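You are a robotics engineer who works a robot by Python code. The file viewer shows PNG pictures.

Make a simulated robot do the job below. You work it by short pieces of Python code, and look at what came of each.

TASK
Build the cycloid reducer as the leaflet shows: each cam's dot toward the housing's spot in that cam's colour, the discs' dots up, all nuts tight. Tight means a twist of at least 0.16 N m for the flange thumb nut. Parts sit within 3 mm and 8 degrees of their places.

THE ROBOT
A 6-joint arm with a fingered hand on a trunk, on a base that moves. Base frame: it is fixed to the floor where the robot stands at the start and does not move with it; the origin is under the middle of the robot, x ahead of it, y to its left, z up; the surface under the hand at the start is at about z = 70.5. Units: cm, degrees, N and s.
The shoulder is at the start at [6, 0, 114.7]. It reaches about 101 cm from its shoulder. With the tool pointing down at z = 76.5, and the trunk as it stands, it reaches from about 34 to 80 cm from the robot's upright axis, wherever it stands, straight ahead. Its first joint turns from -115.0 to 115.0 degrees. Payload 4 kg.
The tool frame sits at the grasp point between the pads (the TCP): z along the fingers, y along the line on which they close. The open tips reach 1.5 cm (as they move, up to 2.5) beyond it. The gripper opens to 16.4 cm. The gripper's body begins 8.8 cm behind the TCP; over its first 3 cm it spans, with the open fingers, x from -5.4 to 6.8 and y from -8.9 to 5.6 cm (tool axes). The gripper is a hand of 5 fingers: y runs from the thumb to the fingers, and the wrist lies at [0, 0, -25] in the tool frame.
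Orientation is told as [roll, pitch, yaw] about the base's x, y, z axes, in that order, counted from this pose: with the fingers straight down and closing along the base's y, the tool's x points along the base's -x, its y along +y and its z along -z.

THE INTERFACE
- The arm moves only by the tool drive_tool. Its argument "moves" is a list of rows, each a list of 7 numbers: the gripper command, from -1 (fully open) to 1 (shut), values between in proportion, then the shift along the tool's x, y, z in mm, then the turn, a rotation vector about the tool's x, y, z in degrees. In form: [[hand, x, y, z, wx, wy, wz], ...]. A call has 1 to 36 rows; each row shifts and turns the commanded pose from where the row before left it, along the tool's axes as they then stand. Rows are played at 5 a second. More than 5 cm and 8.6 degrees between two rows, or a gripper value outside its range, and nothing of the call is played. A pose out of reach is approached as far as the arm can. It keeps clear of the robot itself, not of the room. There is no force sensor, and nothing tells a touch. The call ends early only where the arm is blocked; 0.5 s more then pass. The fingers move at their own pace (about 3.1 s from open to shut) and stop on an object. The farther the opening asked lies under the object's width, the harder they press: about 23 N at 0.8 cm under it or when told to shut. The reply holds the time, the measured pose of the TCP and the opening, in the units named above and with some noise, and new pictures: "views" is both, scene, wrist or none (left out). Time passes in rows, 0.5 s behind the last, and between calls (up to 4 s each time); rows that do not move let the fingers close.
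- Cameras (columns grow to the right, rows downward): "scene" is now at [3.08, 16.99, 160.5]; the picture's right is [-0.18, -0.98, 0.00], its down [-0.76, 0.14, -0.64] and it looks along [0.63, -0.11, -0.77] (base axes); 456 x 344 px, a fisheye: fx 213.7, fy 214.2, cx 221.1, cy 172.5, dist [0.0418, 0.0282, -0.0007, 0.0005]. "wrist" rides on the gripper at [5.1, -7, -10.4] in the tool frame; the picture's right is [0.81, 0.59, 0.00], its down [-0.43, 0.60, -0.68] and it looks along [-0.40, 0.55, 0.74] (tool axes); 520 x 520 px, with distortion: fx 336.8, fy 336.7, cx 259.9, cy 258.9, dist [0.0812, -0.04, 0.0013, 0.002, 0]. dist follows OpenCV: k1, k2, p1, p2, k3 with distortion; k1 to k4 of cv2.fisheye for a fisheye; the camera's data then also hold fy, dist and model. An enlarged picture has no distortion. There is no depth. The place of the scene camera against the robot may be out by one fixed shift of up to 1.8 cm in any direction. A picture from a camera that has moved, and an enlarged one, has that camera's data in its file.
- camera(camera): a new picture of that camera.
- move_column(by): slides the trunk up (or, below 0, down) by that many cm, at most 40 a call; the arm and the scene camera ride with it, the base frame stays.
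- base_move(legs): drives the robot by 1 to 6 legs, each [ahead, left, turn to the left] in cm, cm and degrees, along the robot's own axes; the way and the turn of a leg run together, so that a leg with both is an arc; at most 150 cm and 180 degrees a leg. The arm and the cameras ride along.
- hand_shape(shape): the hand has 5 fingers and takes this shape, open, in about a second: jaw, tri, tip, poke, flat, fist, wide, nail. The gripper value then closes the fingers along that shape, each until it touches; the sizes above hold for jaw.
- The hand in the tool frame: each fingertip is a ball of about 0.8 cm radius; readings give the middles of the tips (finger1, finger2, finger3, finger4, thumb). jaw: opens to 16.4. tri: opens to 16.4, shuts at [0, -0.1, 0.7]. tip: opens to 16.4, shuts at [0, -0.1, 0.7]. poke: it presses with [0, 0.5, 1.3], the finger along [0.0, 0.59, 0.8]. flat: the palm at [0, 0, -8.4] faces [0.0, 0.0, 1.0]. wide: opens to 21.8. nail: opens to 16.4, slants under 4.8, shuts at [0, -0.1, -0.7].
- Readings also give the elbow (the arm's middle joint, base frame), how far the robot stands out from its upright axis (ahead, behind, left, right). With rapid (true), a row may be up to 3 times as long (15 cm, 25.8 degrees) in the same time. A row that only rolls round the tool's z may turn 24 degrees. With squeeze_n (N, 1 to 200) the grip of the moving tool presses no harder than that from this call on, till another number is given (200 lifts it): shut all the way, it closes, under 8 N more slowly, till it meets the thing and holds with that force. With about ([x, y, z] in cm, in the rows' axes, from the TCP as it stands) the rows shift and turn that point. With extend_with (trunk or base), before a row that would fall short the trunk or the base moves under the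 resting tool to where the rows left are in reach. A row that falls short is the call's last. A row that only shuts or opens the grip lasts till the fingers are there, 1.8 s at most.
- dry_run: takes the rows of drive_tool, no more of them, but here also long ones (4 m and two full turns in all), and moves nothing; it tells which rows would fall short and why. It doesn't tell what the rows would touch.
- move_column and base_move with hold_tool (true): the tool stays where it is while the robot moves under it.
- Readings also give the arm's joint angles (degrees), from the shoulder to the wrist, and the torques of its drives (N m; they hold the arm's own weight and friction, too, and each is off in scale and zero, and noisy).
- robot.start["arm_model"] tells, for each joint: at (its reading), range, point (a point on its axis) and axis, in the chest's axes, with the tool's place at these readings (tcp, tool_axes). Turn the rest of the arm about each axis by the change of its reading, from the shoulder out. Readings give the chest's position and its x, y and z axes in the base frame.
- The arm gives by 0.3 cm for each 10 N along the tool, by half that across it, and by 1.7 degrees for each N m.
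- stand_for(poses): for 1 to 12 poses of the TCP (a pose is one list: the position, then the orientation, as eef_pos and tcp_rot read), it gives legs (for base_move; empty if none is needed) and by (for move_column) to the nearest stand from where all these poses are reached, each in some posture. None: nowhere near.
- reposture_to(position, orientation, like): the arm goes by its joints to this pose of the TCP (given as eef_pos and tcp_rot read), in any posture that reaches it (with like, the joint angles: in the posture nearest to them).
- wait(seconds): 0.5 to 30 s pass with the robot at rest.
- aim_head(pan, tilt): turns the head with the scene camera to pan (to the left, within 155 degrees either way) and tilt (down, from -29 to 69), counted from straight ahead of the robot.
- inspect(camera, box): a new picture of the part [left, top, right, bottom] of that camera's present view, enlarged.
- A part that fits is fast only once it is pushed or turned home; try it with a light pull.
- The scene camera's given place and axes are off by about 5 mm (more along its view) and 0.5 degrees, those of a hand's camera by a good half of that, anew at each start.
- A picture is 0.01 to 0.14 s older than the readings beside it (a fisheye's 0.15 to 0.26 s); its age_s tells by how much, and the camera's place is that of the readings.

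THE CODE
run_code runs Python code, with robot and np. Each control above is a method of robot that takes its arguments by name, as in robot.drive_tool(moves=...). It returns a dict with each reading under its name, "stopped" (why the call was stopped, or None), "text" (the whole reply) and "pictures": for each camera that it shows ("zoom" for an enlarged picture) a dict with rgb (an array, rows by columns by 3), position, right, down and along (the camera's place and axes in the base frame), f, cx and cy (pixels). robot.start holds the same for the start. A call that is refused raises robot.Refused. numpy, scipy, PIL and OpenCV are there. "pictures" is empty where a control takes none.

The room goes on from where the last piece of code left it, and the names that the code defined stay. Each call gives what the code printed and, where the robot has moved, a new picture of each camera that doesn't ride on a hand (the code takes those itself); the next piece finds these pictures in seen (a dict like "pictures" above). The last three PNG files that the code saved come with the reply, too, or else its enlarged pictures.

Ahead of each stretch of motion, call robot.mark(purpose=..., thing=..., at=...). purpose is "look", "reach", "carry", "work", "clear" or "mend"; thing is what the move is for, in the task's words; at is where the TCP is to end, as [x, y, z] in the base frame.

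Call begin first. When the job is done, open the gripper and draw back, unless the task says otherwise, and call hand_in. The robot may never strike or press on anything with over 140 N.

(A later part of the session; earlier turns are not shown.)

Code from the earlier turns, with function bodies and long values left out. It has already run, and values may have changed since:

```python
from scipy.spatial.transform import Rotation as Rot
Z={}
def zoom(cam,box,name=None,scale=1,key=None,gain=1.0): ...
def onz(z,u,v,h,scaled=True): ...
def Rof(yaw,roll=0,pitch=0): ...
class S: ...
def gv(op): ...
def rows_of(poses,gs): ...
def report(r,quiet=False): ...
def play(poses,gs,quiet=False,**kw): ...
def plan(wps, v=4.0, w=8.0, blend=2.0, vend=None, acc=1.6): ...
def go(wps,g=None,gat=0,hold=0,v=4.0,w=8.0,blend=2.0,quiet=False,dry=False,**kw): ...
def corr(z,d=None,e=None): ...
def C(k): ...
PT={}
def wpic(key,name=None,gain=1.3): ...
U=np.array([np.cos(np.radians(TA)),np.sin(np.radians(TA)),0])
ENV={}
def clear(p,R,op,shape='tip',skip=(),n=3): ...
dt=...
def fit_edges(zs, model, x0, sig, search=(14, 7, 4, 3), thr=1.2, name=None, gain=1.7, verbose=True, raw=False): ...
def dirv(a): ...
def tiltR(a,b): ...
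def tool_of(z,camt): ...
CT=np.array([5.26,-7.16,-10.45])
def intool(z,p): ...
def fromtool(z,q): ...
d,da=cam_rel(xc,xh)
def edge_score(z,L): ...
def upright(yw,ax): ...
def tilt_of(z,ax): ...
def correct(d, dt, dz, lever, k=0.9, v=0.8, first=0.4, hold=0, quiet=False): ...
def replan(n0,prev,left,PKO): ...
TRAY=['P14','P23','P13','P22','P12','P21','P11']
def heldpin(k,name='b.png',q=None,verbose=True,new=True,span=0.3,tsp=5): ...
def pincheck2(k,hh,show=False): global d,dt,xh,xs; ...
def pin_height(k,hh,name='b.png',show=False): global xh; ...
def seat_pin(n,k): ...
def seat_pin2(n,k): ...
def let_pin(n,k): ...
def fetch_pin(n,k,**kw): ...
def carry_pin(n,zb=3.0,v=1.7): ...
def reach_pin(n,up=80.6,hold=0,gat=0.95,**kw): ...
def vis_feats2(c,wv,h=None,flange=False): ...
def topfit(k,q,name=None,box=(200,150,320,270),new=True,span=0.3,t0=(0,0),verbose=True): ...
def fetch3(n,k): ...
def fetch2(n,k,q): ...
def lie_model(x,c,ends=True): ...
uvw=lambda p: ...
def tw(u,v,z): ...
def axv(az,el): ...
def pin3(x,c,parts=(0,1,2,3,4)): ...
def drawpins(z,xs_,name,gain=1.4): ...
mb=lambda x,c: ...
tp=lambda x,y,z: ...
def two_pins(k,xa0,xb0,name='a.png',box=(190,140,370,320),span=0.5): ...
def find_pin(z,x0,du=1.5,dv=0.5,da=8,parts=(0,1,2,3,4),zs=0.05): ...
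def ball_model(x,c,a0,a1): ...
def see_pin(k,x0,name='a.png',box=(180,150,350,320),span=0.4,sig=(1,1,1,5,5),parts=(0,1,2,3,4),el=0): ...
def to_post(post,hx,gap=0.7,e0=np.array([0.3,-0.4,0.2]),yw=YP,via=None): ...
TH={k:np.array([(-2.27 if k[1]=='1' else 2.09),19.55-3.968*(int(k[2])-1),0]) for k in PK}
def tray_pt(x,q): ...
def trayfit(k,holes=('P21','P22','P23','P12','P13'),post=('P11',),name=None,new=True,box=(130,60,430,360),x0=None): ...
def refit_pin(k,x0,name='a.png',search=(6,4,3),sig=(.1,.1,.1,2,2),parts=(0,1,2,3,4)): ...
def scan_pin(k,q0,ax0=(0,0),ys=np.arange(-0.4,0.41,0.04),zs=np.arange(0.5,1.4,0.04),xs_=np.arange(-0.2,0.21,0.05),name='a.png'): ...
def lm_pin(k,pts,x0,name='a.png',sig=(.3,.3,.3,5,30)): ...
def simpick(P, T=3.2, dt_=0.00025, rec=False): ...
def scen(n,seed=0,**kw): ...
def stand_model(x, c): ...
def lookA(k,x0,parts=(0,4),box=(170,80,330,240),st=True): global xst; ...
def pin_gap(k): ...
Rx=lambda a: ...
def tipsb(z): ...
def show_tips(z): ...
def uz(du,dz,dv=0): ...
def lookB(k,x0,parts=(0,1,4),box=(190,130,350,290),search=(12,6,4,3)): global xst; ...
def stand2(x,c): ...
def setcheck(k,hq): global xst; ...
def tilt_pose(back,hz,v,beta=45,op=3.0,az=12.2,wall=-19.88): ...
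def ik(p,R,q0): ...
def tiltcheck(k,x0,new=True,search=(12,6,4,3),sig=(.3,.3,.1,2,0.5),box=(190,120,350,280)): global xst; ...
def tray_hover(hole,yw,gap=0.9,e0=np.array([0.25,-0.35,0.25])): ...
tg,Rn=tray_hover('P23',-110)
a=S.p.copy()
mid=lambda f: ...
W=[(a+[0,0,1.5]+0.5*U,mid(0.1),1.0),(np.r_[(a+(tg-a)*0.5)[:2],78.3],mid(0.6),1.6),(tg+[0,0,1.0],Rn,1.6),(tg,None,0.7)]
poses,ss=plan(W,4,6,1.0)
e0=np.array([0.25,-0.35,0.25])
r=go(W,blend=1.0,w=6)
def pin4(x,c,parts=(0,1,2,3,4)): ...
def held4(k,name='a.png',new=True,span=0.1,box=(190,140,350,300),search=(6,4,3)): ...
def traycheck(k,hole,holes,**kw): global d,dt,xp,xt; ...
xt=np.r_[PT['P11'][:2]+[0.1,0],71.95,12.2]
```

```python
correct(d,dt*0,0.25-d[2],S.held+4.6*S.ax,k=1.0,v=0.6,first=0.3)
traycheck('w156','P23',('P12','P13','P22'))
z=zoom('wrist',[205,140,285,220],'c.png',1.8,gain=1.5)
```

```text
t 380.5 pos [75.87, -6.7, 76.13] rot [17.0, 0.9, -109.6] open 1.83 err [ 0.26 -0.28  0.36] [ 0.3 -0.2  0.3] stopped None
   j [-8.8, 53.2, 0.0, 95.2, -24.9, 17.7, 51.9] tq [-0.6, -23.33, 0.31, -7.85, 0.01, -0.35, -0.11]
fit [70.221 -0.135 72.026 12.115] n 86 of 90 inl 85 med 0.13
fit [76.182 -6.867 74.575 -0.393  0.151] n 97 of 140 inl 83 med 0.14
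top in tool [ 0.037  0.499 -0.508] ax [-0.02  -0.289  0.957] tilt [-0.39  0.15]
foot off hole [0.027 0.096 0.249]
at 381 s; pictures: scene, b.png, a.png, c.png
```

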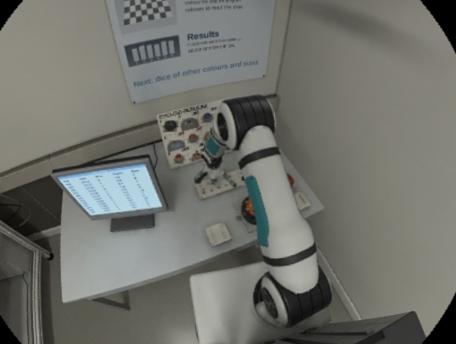

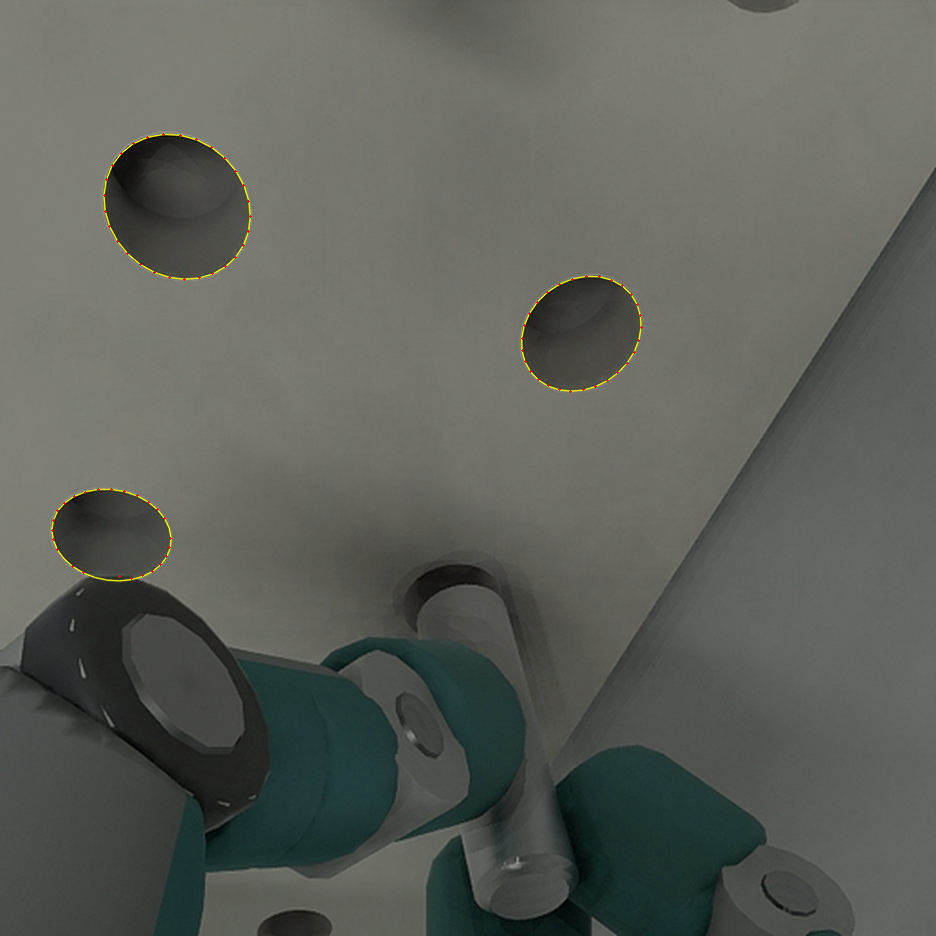

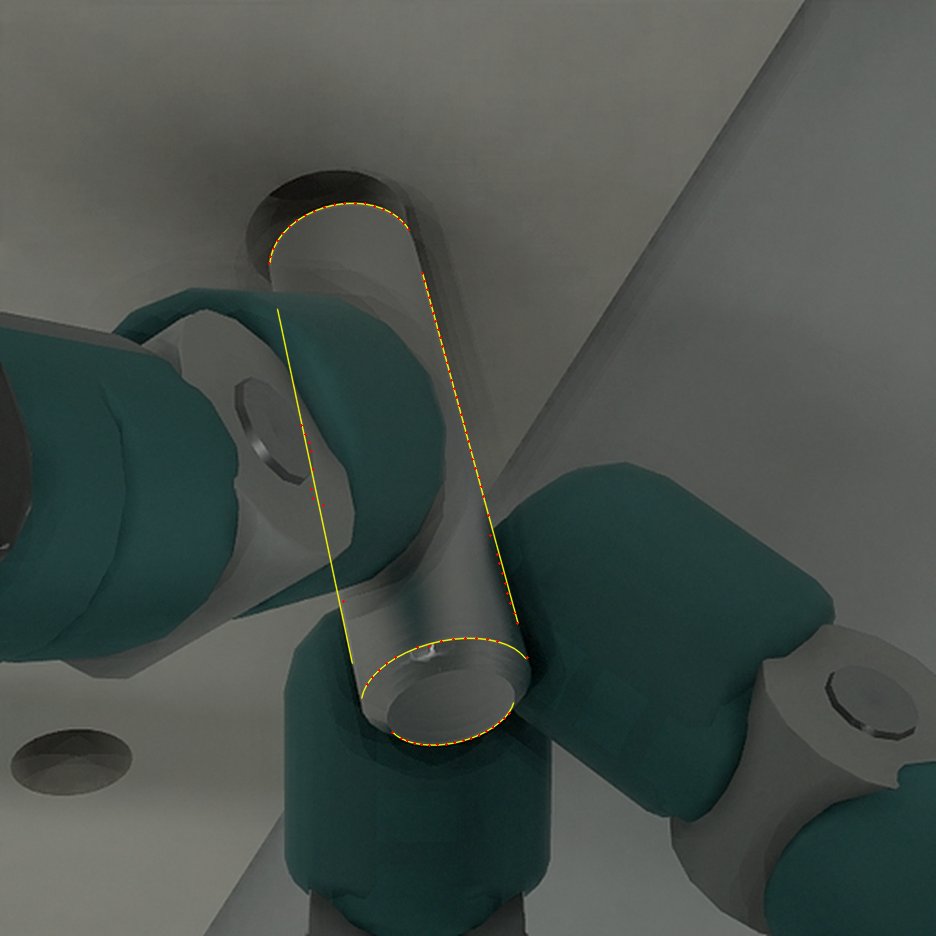

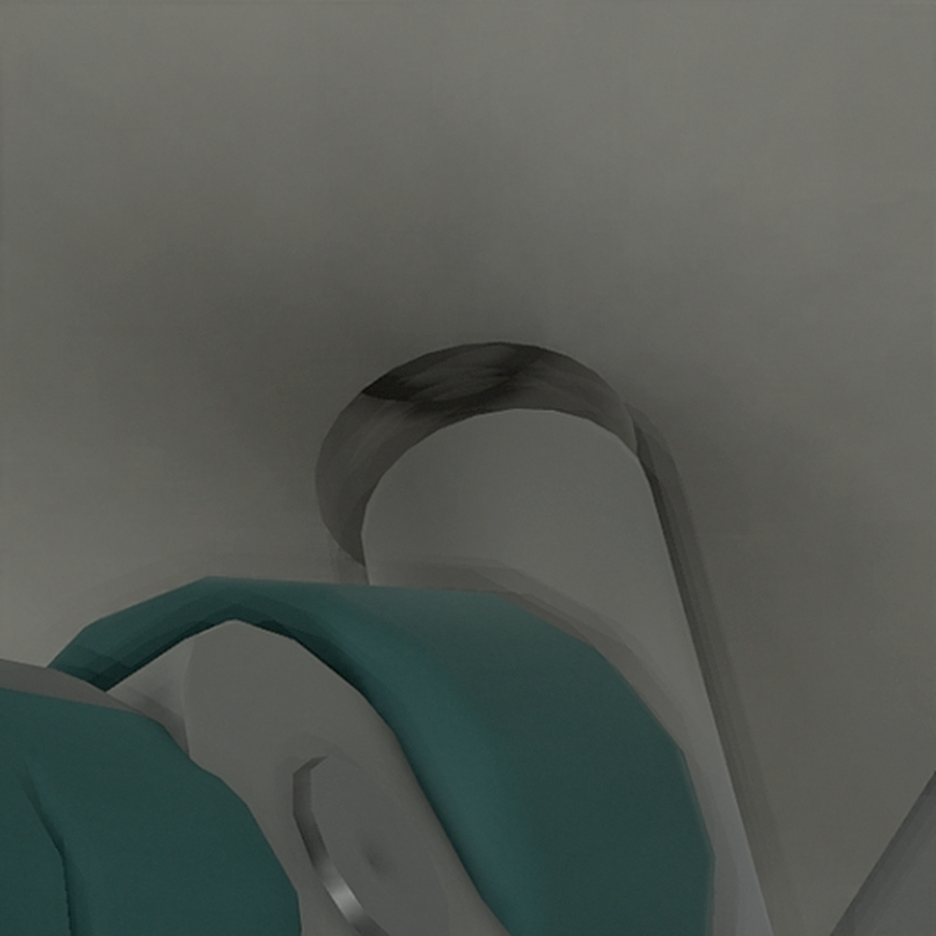

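```python
correct(d,dt*0,-0.5-d[2],S.held+4.6*S.ax,k=0.9,v=0.35,first=0.2)
traycheck('w157','P23',('P12','P13','P22'))
```

```text
t 381.5 pos [75.76, -6.89, 75.4] rot [17.0, 0.9, -109.7] open 1.78 err [ 0.18 -0.38  0.38] [ 0.3 -0.2  0.2] stopped None
   j [-8.6, 54.2, 0.0, 94.8, -25.4, 17.2, 52.3] tq [-1.06, -24.4, 0.23, -7.22, -0.01, -0.35, -0.13]
fit [70.261 -0.11  72.106 12.062] n 83 of 90 inl 81 med 0.1
fit [76.229 -6.983 73.908 -1.378 -1.072] n 79 of 140 inl 72 med 0.14
top in tool [ 0.099  0.444 -0.567] ax [-0.028 -0.264  0.964] tilt [-1.38 -1.07]
foot off hole [ 0.089 -0.078 -0.497]
at 382 s; pictures: scene, b.png, a.png
```

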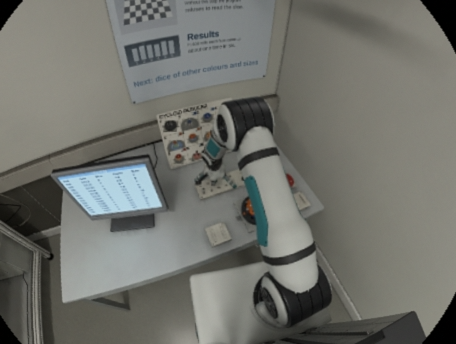

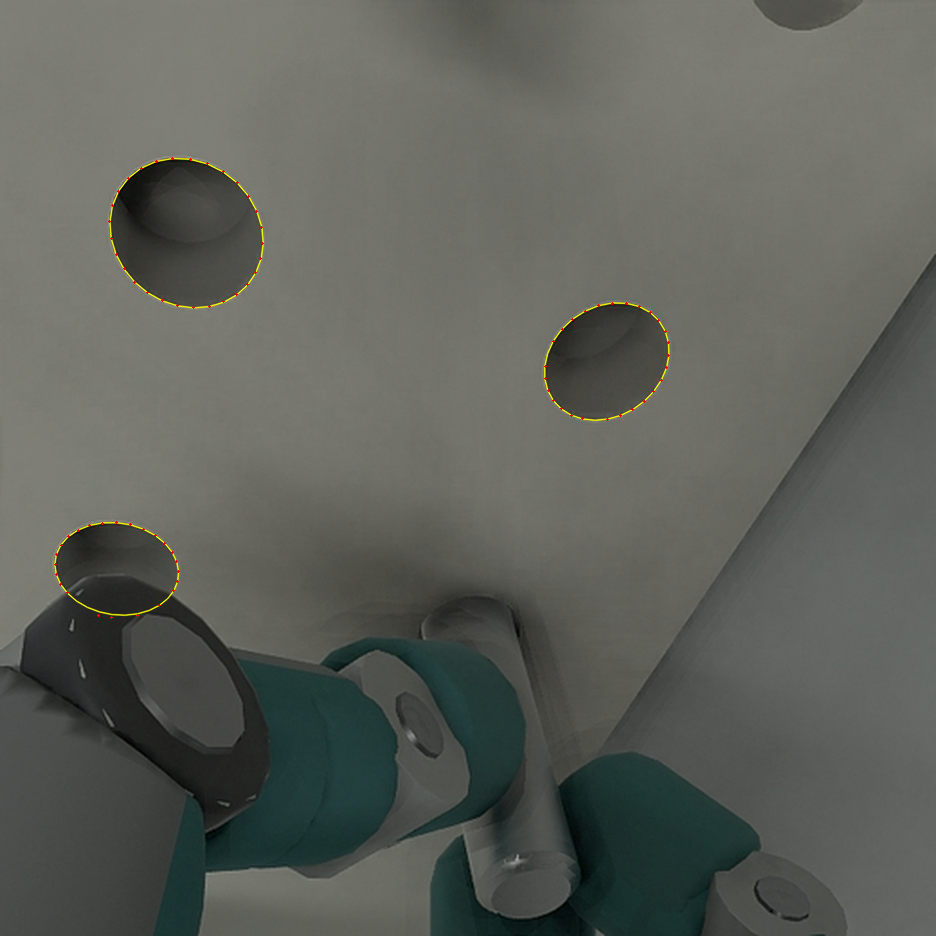

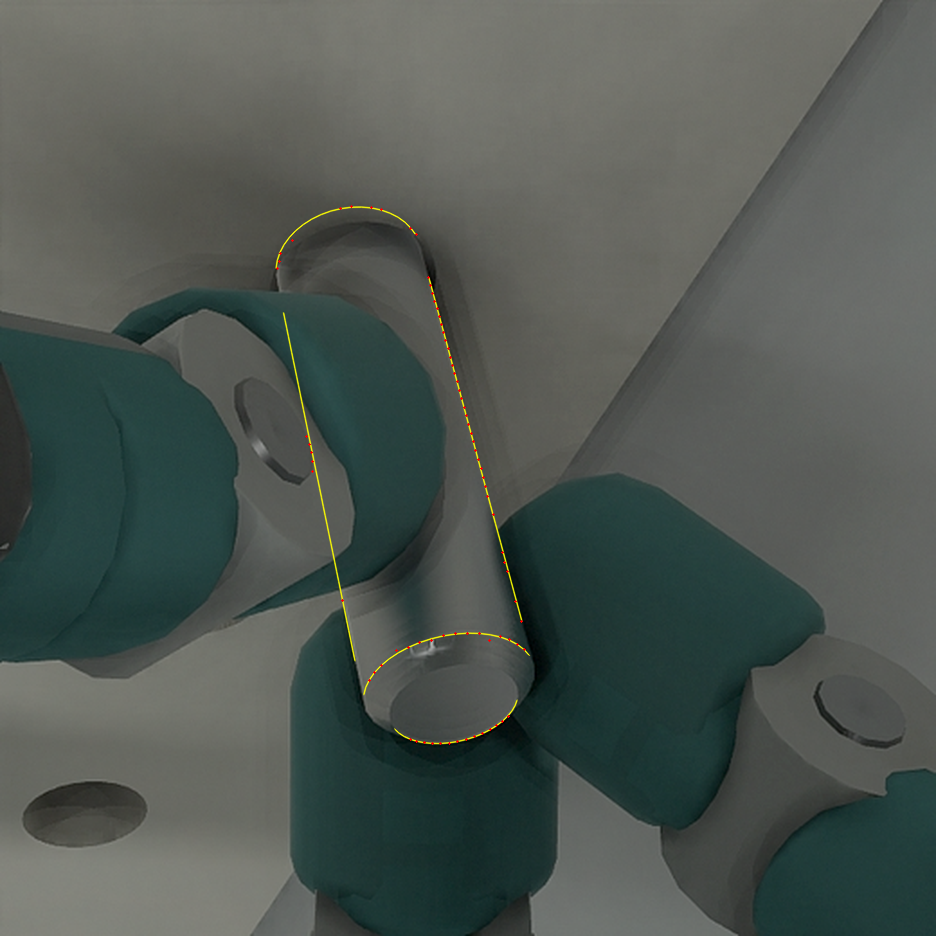

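```python
P0_=S.p.copy();RT=S.R.copy()
r=play([(P0_+[0.02,0,-0.25],RT),(P0_+[0.03,0,-0.55],RT),(P0_+[0.03,0,-0.6],RT),(P0_+[0.03,0,-0.6],RT)],[1,1,1,gv(2.6)],squeeze_n=19);print(r['fingertips'])
z=zoom('wrist',[190,140,350,300],'a.png',1.8,key='w158',gain=1.4)
for k,v in Z.items():
    if 'read' in v and v['read'].get('shape')=='poke':print(k,v['read']['fingertips'],v['read']['eef_pos'],v['read']['tcp_rot'])
```

```text
t 383.6 pos [75.85, -6.71, 74.76] rot [17.0, 0.9, -109.7] open 2.53 err [ 0.24 -0.2   0.34] [ 0.3 -0.2  0.2] stopped None
   j [-8.7, 54.9, 0.0, 94.5, -26.2, 16.7, 53.3] tq [-1.34, -23.51, 0.35, -7.13, -0.02, -0.24, -0.12]
[[10.95, -3.53, -0.7], [1.06, 1.58, 0.6], [-1.06, 1.58, 0.65], [-10.61, -3.5, -0.65], [-0.02, -2.09, 0.64]]
w2 [[2.31, -0.68, -3.08], [1.44, 2.0, -3.1], [-1.49, 2.02, -2.94], [-2.3, -0.65, -2.8], [0.07, 0.19, 0.63]] [66.44, -8.57, 80.58] [0.2, 0.0, 7.8]
w3 [[2.57, -0.88, -3.16], [1.59, 2.26, -3.15], [-1.49, 2.18, -3.05], [-2.6, -0.81, -3.09], [-0.01, -0.04, 0.71]] [66.81, -8.14, 73.51] [1.4, -9.8, 4.0]
w4 [[2.57, -0.88, -3.16], [1.59, 2.26, -3.15], [-1.49, 2.18, -3.05], [-2.6, -0.81, -3.09], [-0.01, 0.06, 0.59]] [65.0, -7.78, 72.68] [1.4, -9.8, 4.0]
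at 384 s; pictures: scene, a.png
```

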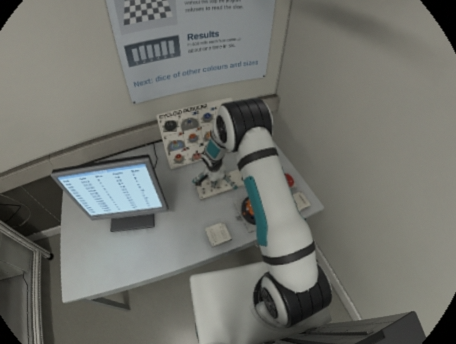

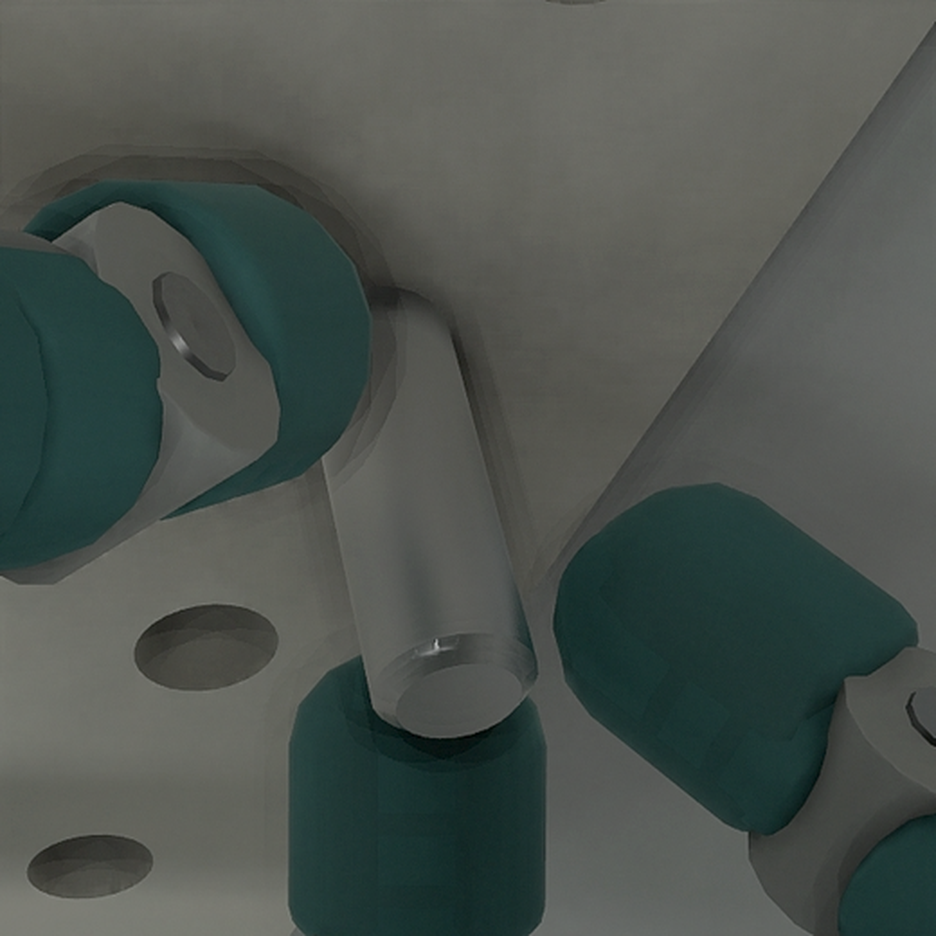

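```python
TRAY.append('P23');ENV['P23']=('cyl',PT['P23'].copy(),0.6,75.35)
robot.mark(purpose='mend',thing='ring pin',at=list(tw(-6.1,-5.2,73.2)))
e0=np.array([0.2,-0.4,0.2]);Rn=Rof(-77.8);tg=tw(-6.2,-5.2,80.0)-e0;a=S.p.copy()
W=[(a+[0,0,2.0],None,1.0),(a+[-0.3,-1.5,4.5],None,2.5),(tg,Rn,4)]
poses,ss=plan(W,4,8,1.0);print([clear(p+e0,R,2.6,'tip',n=1)[0] for p,R in poses[1:]])
r=go(W,blend=1.0,squeeze_n=200)
r=robot.hand_shape(shape='poke');report(r);S.g=-1;print(r['fingertips'])
tg=tw(-6.15,-5.2,70.97+1.42+0.8+0.9)-Rn@[0.02,0.15,0]-e0
r=go([(tg,None,2.0)]);print(r['fingertips'])
wpic('w159f','b.png',1.6)
z=zoom('wrist',[190,130,350,290],'a.png',1.8,key='w159',gain=1.5)
```

```text
[(0.4, 'P23', 'th'), (0.65, 'P23', 'th'), (2.18, 'P23', 'th'), (4.1, 'P11', 'f1'), (4.46, 'P11', 'f1'), (4.9, 'N0', 'f3'), (4.94, 'N0', 'f2'), (5.06, 'N0', 'f2'), (5.25, 'N0', 'f2')]
t 386.6 pos [71.3, -24.85, 80.1] rot [0.2, 0.0, -77.8] open 2.63 err [ 0.1  -0.09  0.3 ] [ 0.  -0.2 -0. ] stopped None
   j [11.7, 50.0, 0.0, 91.2, 0.0, 38.4, -23.3] tq [-1.33, -23.06, 0.15, -8.3, -0.05, 0.11, -0.05]
t 388.2 pos [71.3, -24.85, 80.1] rot [0.2, 0.0, -77.8] open 0.0 err [ 0.1  -0.09  0.3 ] [ 0.  -0.2 -0. ] stopped None
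   j [11.7, 50.0, 0.0, 91.3, 0.0, 38.4, -23.4] tq [-1.46, -23.23, 0.21, -8.22, 0.04, 0.02, -0.07]
[[2.45, -0.89, -2.79], [1.55, 1.94, -2.93], [-1.53, 2.15, -3.13], [-2.43, -0.72, -2.85], [-0.08, 0.11, 0.55]]
t 389.5 pos [71.23, -25.01, 74.36] rot [0.2, 0.0, -77.8] open 0.0 err [ 0.12 -0.21  0.47] [ 0.  -0.2 -0. ] stopped None
   j [11.9, 57.1, 0.0, 88.4, 0.1, 34.3, -23.5] tq [-1.85, -24.62, 0.29, -7.23, 0.01, -0.06, -0.05]
[[2.61, -0.96, -3.19], [1.52, 2.18, -3.23], [-1.53, 2.15, -3.1], [-2.68, -0.88, -3.12], [-0.04, 0.07, 0.63]]
at 390 s; pictures: scene, b.png, a.png
```

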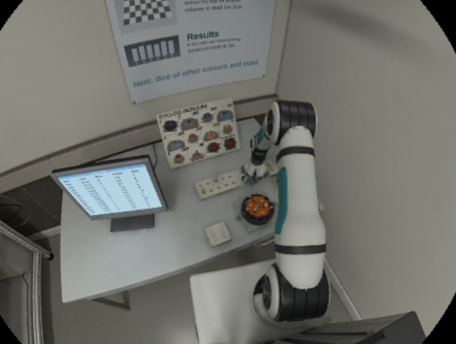

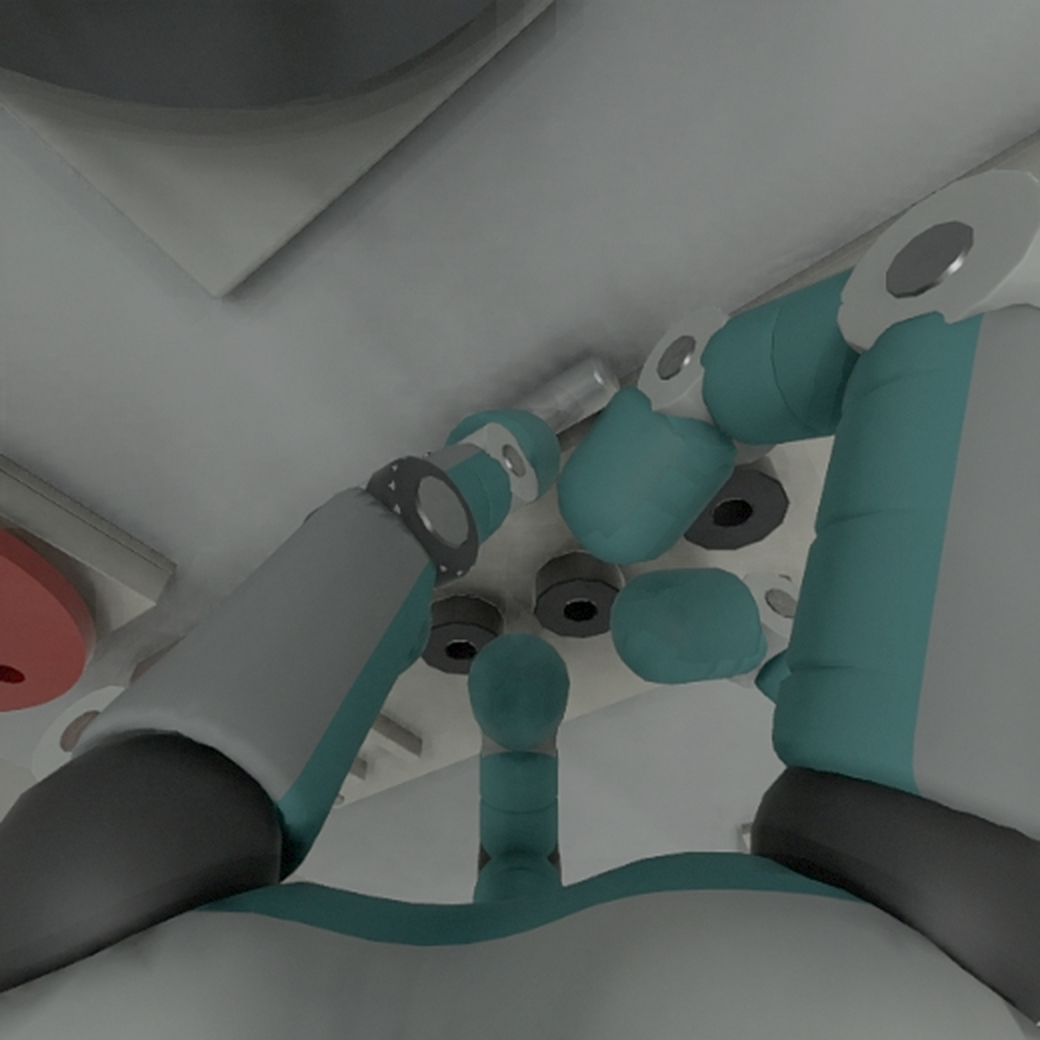

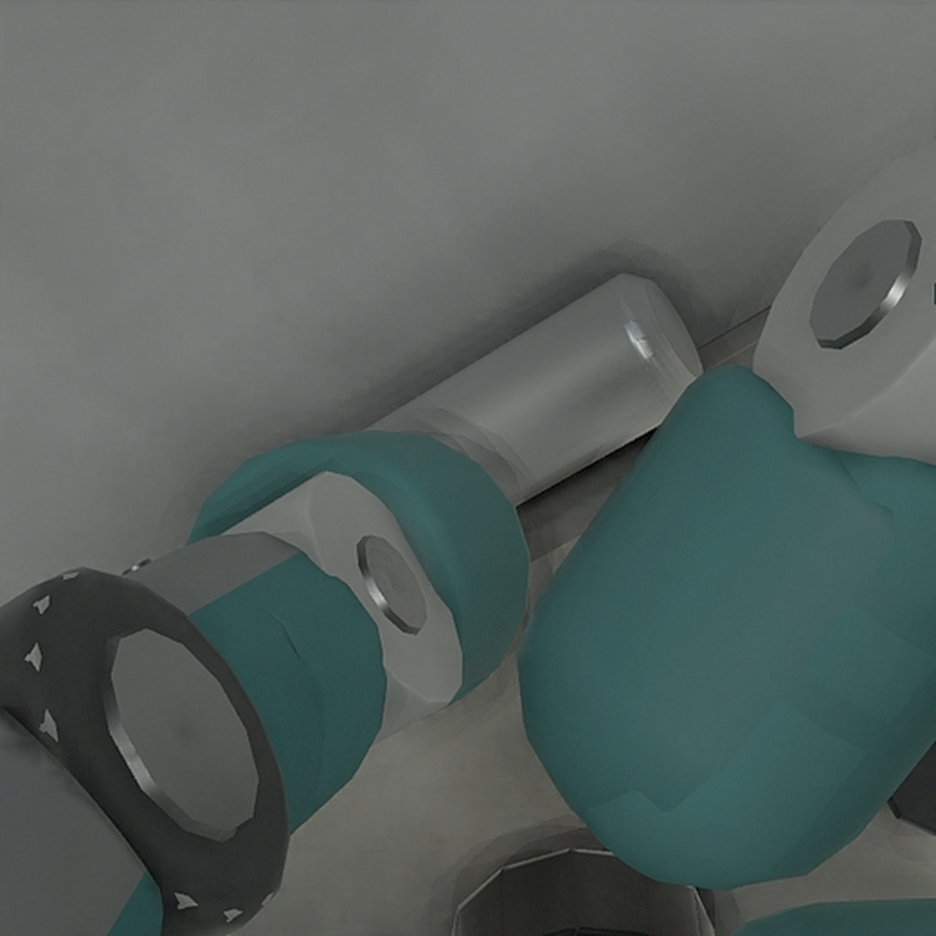

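```python
def findB(k,u0,du=0.6,name='a.png',new=True,v0=-5.2,box=(190,130,350,290),parts=(0,1,4),z0=70.95):
    z=zoom('wrist',box,None,1.8,key=k) if new else Z[k];c=corr(z);best=(-1,None)
    for u in np.arange(u0-du,u0+du+.01,0.04):
        for a in (-6,-4,-2,0,2,4,6):
            x=np.r_[tw(u,v0,z0),102.2+a,0];s=edge_score(z,pin3(x,c,(0,1)))
            if s>best[0]:best=(s,x)
    xb_=best[1];best=(-1,None)
    for v in np.arange(-0.7,0.71,0.03):
        x=xb_.copy();x[:3]+=v*dirv(x[3]);s=edge_score(z,pin3(x,c,(4,)))
        if s>best[0]:best=(s,x)
    x=refit_pin(k,best[1],name=name,search=(4,3),sig=(.3,.3,.03,3,.1),parts=parts);th=tipsb(z)[4]
    print('pin',uvw(x[:3]),x[2].round(2),'az',x[3].round(1),'thumb',uvw(th),th[2].round(2),'thumb-pin',(uvw(th)-uvw(x[:3])).round(2),(th[2]-x[2]).round(2));return x
xb=findB('w159',-5.8,new=False)
c=C('w159');print('wall foot',uvw(onz(c,700,349,70.37)),uvw(onz(c,770,307,70.37)),'wall top',uvw(onz(c,533,562,71.93)),uvw(onz(c,575,538,71.93)))
```

```text
fit [ 72.09  -25.063  70.947 101.255   0.001] n 59 of 100 inl 56 med 0.08
   in tool [-0.155  0.685  3.448] axis [ 1.     0.011 -0.004]
pin [-5.51 -5.25] 70.95 az 101.3 thumb [-6.  -5.1] 73.62 thumb-pin [-0.49  0.15] 2.68
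wall foot [-4.86 -3.  ] [-4.86 -2.34] wall top [-4.86 -4.76] [-4.86 -4.36]
at 390 s; pictures: a.png
```

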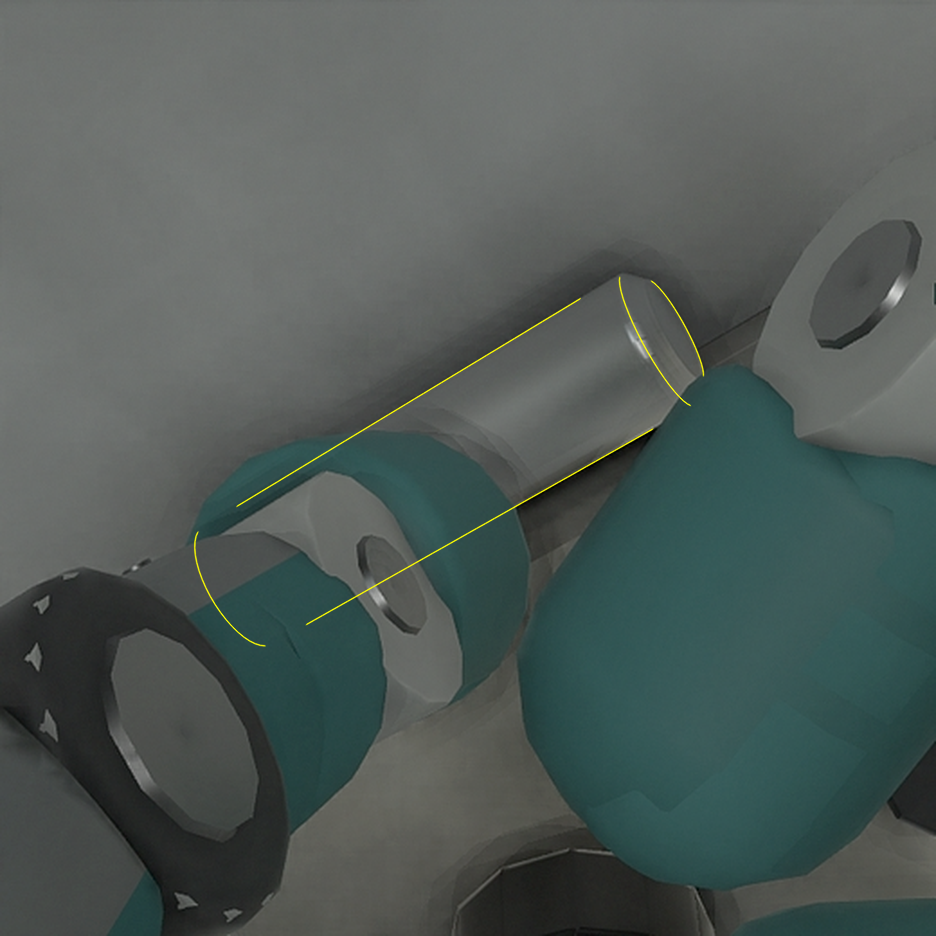

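```python
P0_=S.p.copy();RT=S.R.copy()
r=go([(uz(0.12,-0.6,-0.15),None,0.8),(uz(0.12,-1.52,-0.15),None,0.5)],blend=0.2);print(r['fingertips'])
xb=findB('w160',-5.5,du=0.3)
```

```text
t 390.6 pos [71.41, -25.05, 72.78] rot [0.2, 0.0, -77.8] open 0.0 err [ 0.15 -0.12  0.41] [ 0.  -0.2 -0. ] stopped None
   j [12.0, 59.2, 0.0, 86.9, 0.0, 33.6, -23.6] tq [-2.25, -22.46, 0.09, -6.79, 0.1, -0.51, -0.04]
[[2.61, -0.96, -3.19], [1.52, 2.18, -3.23], [-1.53, 2.15, -3.1], [-2.68, -0.88, -3.12], [0.01, 0.0, 0.63]]
fit [ 71.871 -24.56   70.95   99.019  -0.001] n 33 of 100 inl 17 med 0.92
   in tool [0.622 0.55  1.939] axis [ 0.999  0.05  -0.005]
pin [-5.62 -4.71] 70.95 az 99.0 thumb [-6.05 -5.29] 72.12 thumb-pin [-0.43 -0.58] 1.17
at 391 s; pictures: scene, a.png
```

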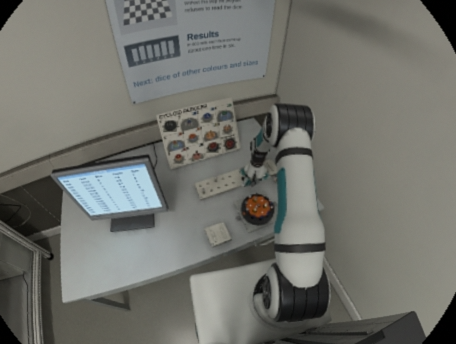

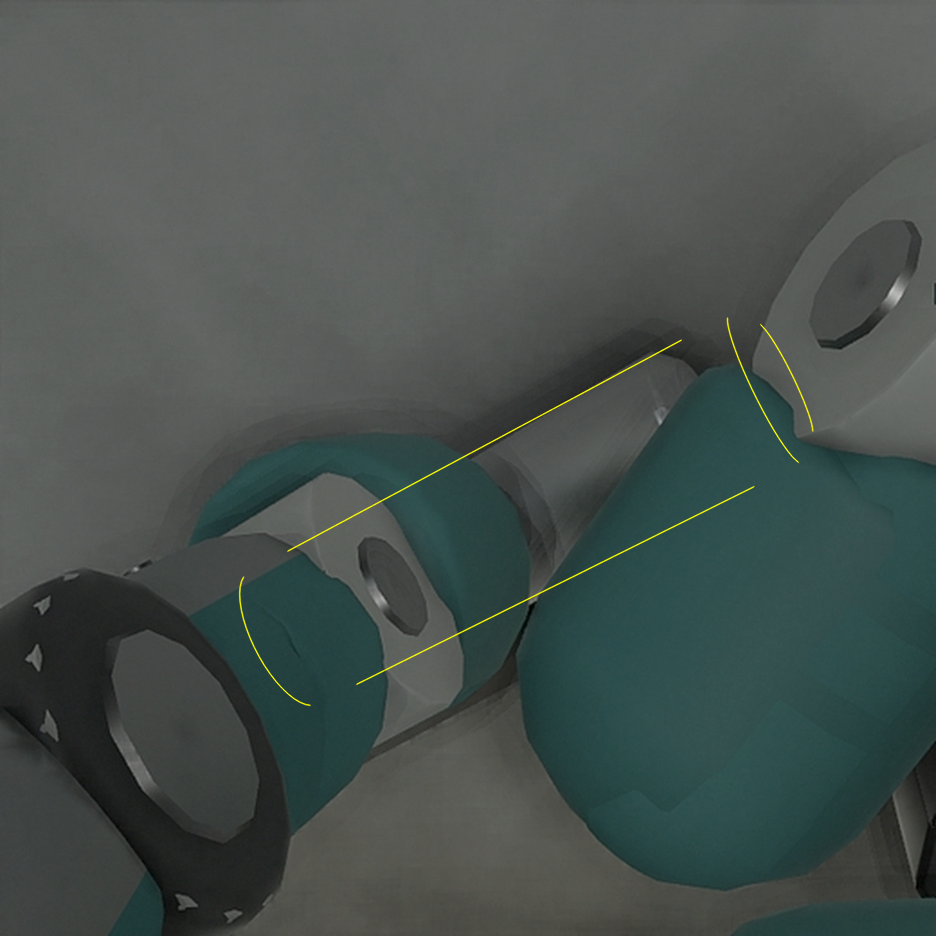

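```python
P0_=S.p.copy();RT=S.R.copy()
pts=[(0.15,0.25),(0.42,0.25),(0.42,0.02),(0.2,0.0),(-0.15,0.0),(-0.55,-0.06),(-0.95,-0.14),(-1.3,-0.19),(-1.7,-0.12),(-1.9,0.0)]
r=play([(uz(*q),RT) for q in pts],[S.g]*len(pts));print(r['fingertips'])
xb=findB('w161',-6.2,du=0.8)
```

```text
t 392.8 pos [69.54, -25.55, 72.63] rot [0.2, 0.0, -77.8] open 0.0 err [ 0.14 -0.22  0.26] [ 0.  -0.2 -0. ] stopped None
   j [12.8, 57.6, 0.0, 90.8, 0.1, 31.2, -24.5] tq [-1.19, -24.19, 0.36, -6.99, 0.02, -0.06, -0.11]
[[2.61, -0.96, -3.19], [1.52, 2.18, -3.23], [-1.53, 2.15, -3.1], [-2.68, -0.88, -3.12], [0.01, 0.0, 0.63]]
fit [ 72.229 -25.701  70.944 102.379   0.002] n 33 of 100 inl 29 med 0.27
   in tool [-0.534  2.535  1.741] axis [ 1.    -0.007 -0.006]
pin [-5.51 -5.9 ] 70.94 az 102.4 thumb [-7.92 -5.32] 71.91 thumb-pin [-2.41  0.58] 0.97
at 393 s; pictures: scene, a.png
```

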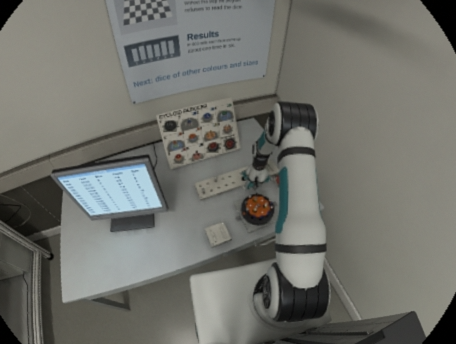

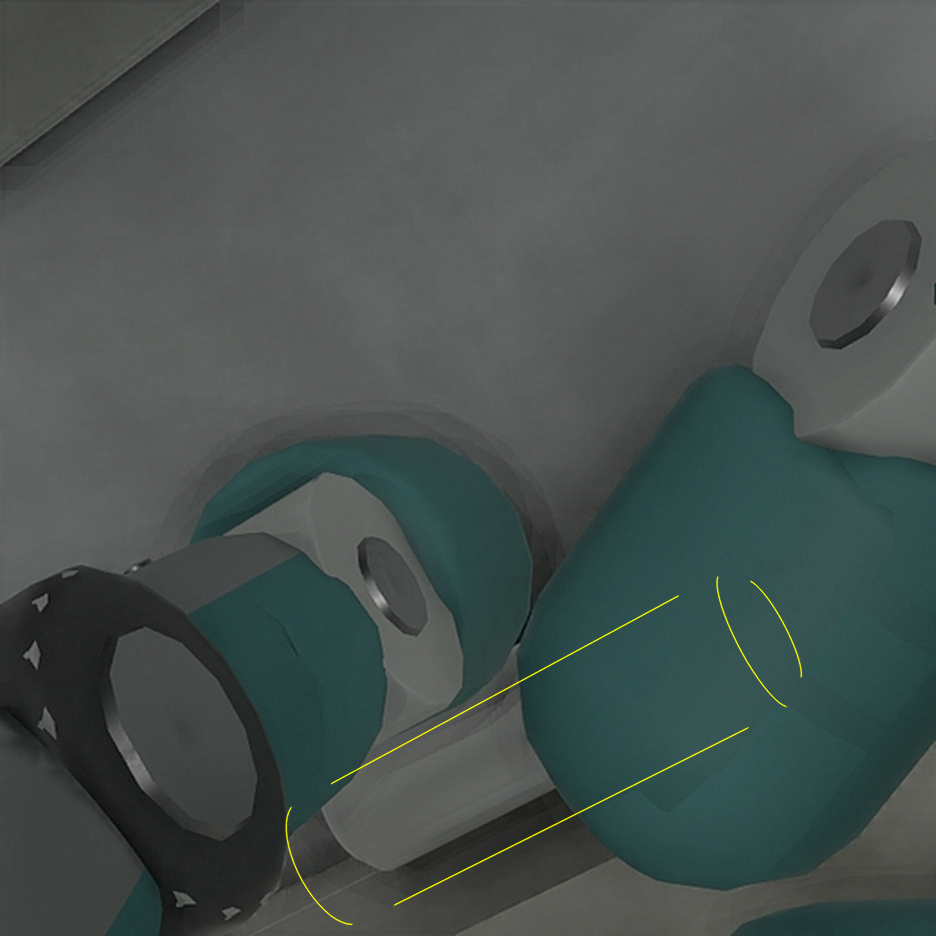

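```python
xb=refit_pin('w161',np.r_[tw(-5.85,-5.3,70.95),102.2,0],name='a.png',search=(12,6,3),sig=(.3,.3,.02,2,.1),parts=(0,1,2,3));print(uvw(xb[:3]))
c=C('w161');print('wall top',uvw(onz(c,460,933,71.93)),uvw(onz(c,612,857,71.93)))
```

```text
fit [ 71.763 -25.204  70.948 102.003   0.003] n 25 of 120 inl 20 med 0.07
   in tool [0.049 2.183 1.733] axis [ 1.    -0.001 -0.006]
[-5.86 -5.31]
wall top [-4.96 -7.03] [-4.98 -5.51]
at 393 s; pictures: a.png
```

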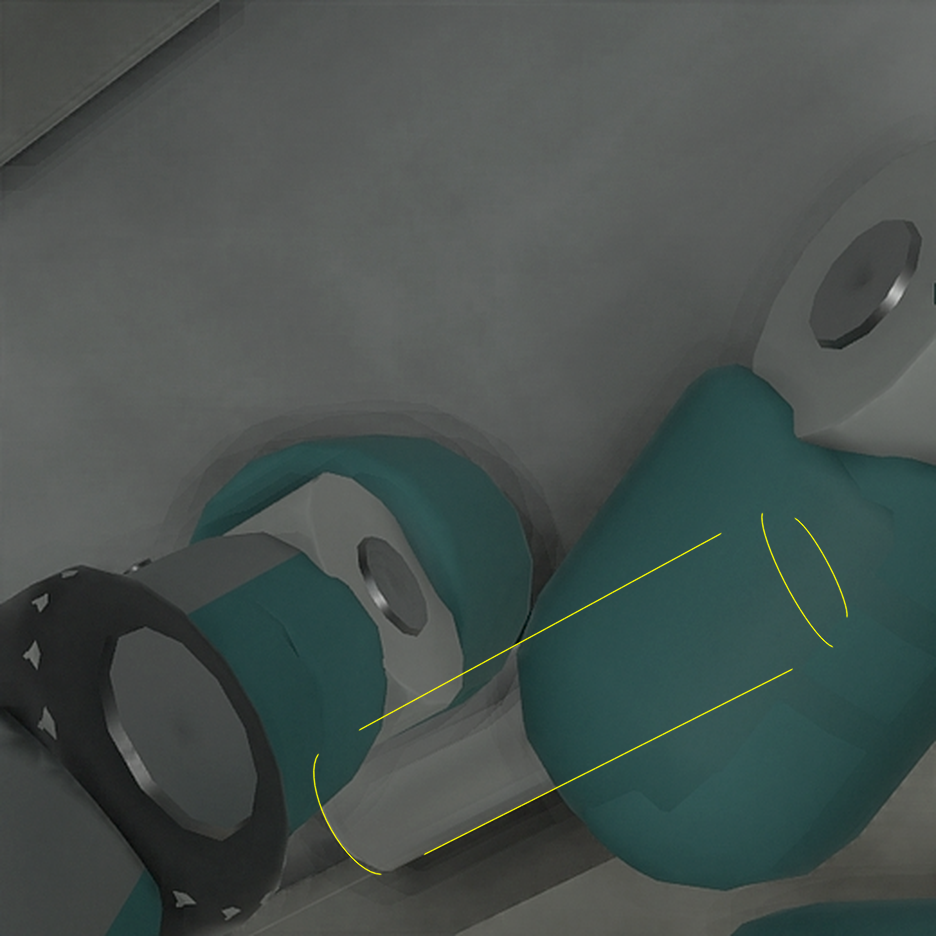

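```python
P0_=S.p.copy();RT=S.R.copy()
pts=[(0.2,0.45),(0.9,0.7),(1.8,0.7),(2.25,0.55),(2.25,0.15),(2.05,0.12),(1.65,0.13),(1.15,0.13),(0.65,0.12),(0.15,0.12),(-0.25,0.2)]
r=play([(uz(*q),RT) for q in pts],[S.g]*len(pts));print(r['fingertips'])
z=zoom('wrist',[190,130,350,290],'b.png',1.8,key='w162',gain=1.5);th=tipsb(z)[4];print(uvw(th),th[2])
xb=findB('w162',-6.7,du=0.7,new=False)
```

```text
t 395.3 pos [69.41, -25.6, 72.87] rot [0.2, 0.0, -77.8] open 0.0 err [ 0.25 -0.22  0.3 ] [ 0.  -0.2 -0. ] stopped None
   j [12.9, 57.1, 0.0, 91.4, 0.1, 31.1, -24.5] tq [-1.15, -23.7, 0.29, -7.37, -0.08, 0.09, -0.09]
[[2.61, -0.96, -3.19], [1.52, 2.18, -3.23], [-1.53, 2.15, -3.1], [-2.68, -0.88, -3.12], [-0.03, -0.01, 0.77]]
[-8.12 -5.36] 72.04604188681145
fit [ 71.375 -24.488  70.953 102.115  -0.001] n 9 of 100 inl 8 med 0.08
   in tool [0.836 2.14  2.   ] axis [ 1.    -0.003 -0.006]
pin [-6.09 -4.53] 70.95 az 102.1 thumb [-8.12 -5.36] 72.05 thumb-pin [-2.03 -0.83] 1.09
at 395 s; pictures: scene, b.png, a.png
```

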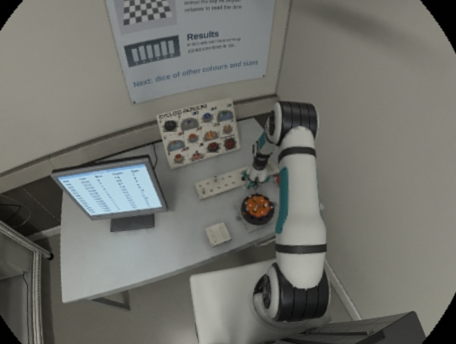

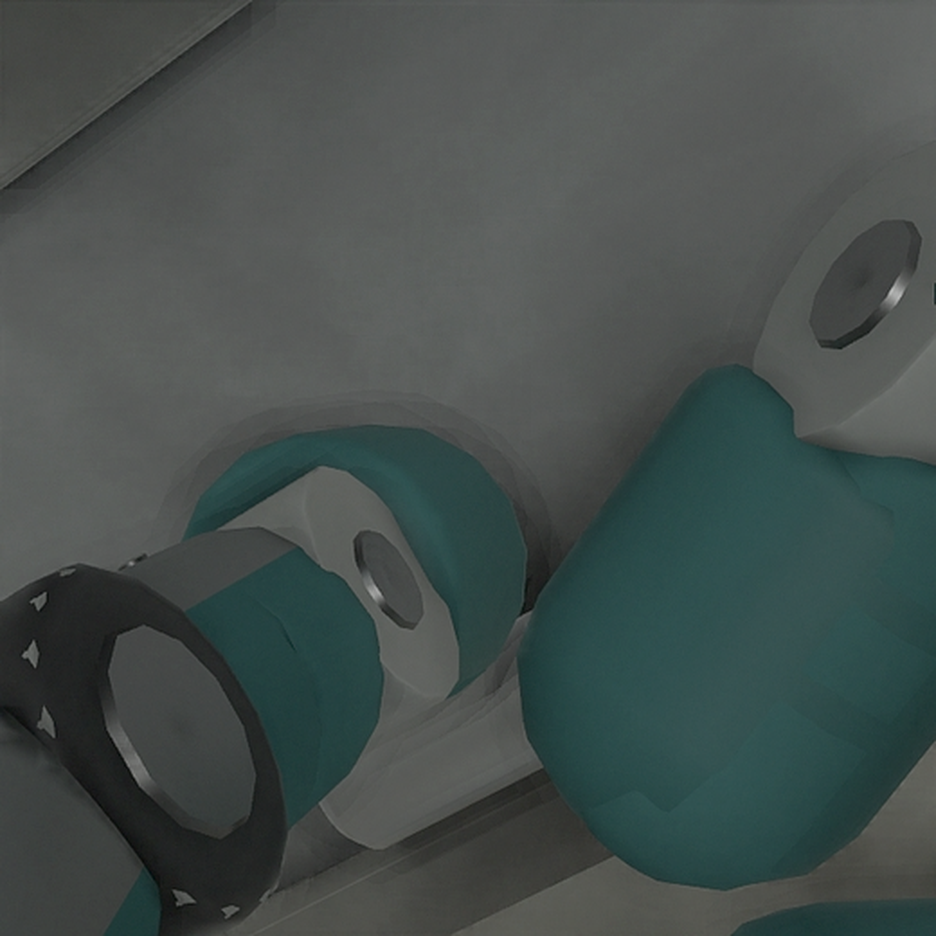

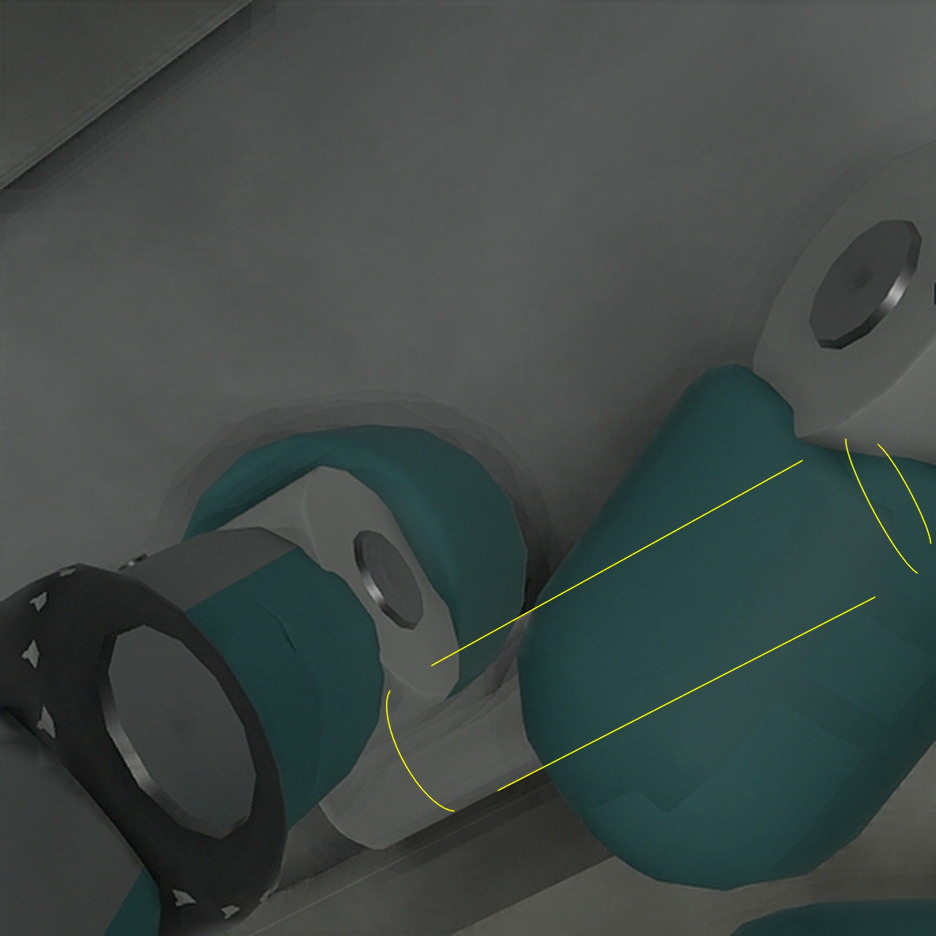

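```python
P0_=S.p.copy();RT=S.R.copy()
pts=[(0.2,0.4),(0.9,0.6),(1.8,0.6),(2.25,0.5),(2.25,0.12),(2.05,0.1),(1.7,0.12),(1.3,0.12)]
r=play([(uz(*q),RT) for q in pts],[S.g]*len(pts));print(r['fingertips'])
z=zoom('wrist',[190,130,350,290],'b.png',1.8,key='w163',gain=1.5);th=tipsb(z)[4];print(uvw(th),th[2])
xb=findB('w163',-6.6,du=0.7,new=False,v0=-5.3)
```

```text
t 397.4 pos [70.62, -25.41, 72.99] rot [0.2, 0.0, -77.8] open 0.0 err [ 0.19 -0.3   0.3 ] [ 0.  -0.2 -0. ] stopped None
   j [12.3, 58.0, 0.0, 88.8, 0.1, 32.9, -24.0] tq [-1.54, -21.8, 0.27, -7.16, -0.01, -0.1, -0.03]
[[2.61, -0.96, -3.19], [1.52, 2.18, -3.23], [-1.53, 2.15, -3.1], [-2.68, -0.88, -3.12], [0.04, 0.01, 0.54]]
[-6.83 -5.27] 72.47000188591672
fit [ 70.959 -25.317  70.938 101.914  -0.001] n 45 of 100 inl 40 med 0.07
   in tool [0.08  0.291 2.212] axis [ 1.     0.001 -0.003]
pin [-6.67 -5.26] 70.94 az 101.9 thumb [-6.83 -5.27] 72.47 thumb-pin [-0.16 -0.01] 1.53
at 397 s; pictures: scene, b.png, a.png
```

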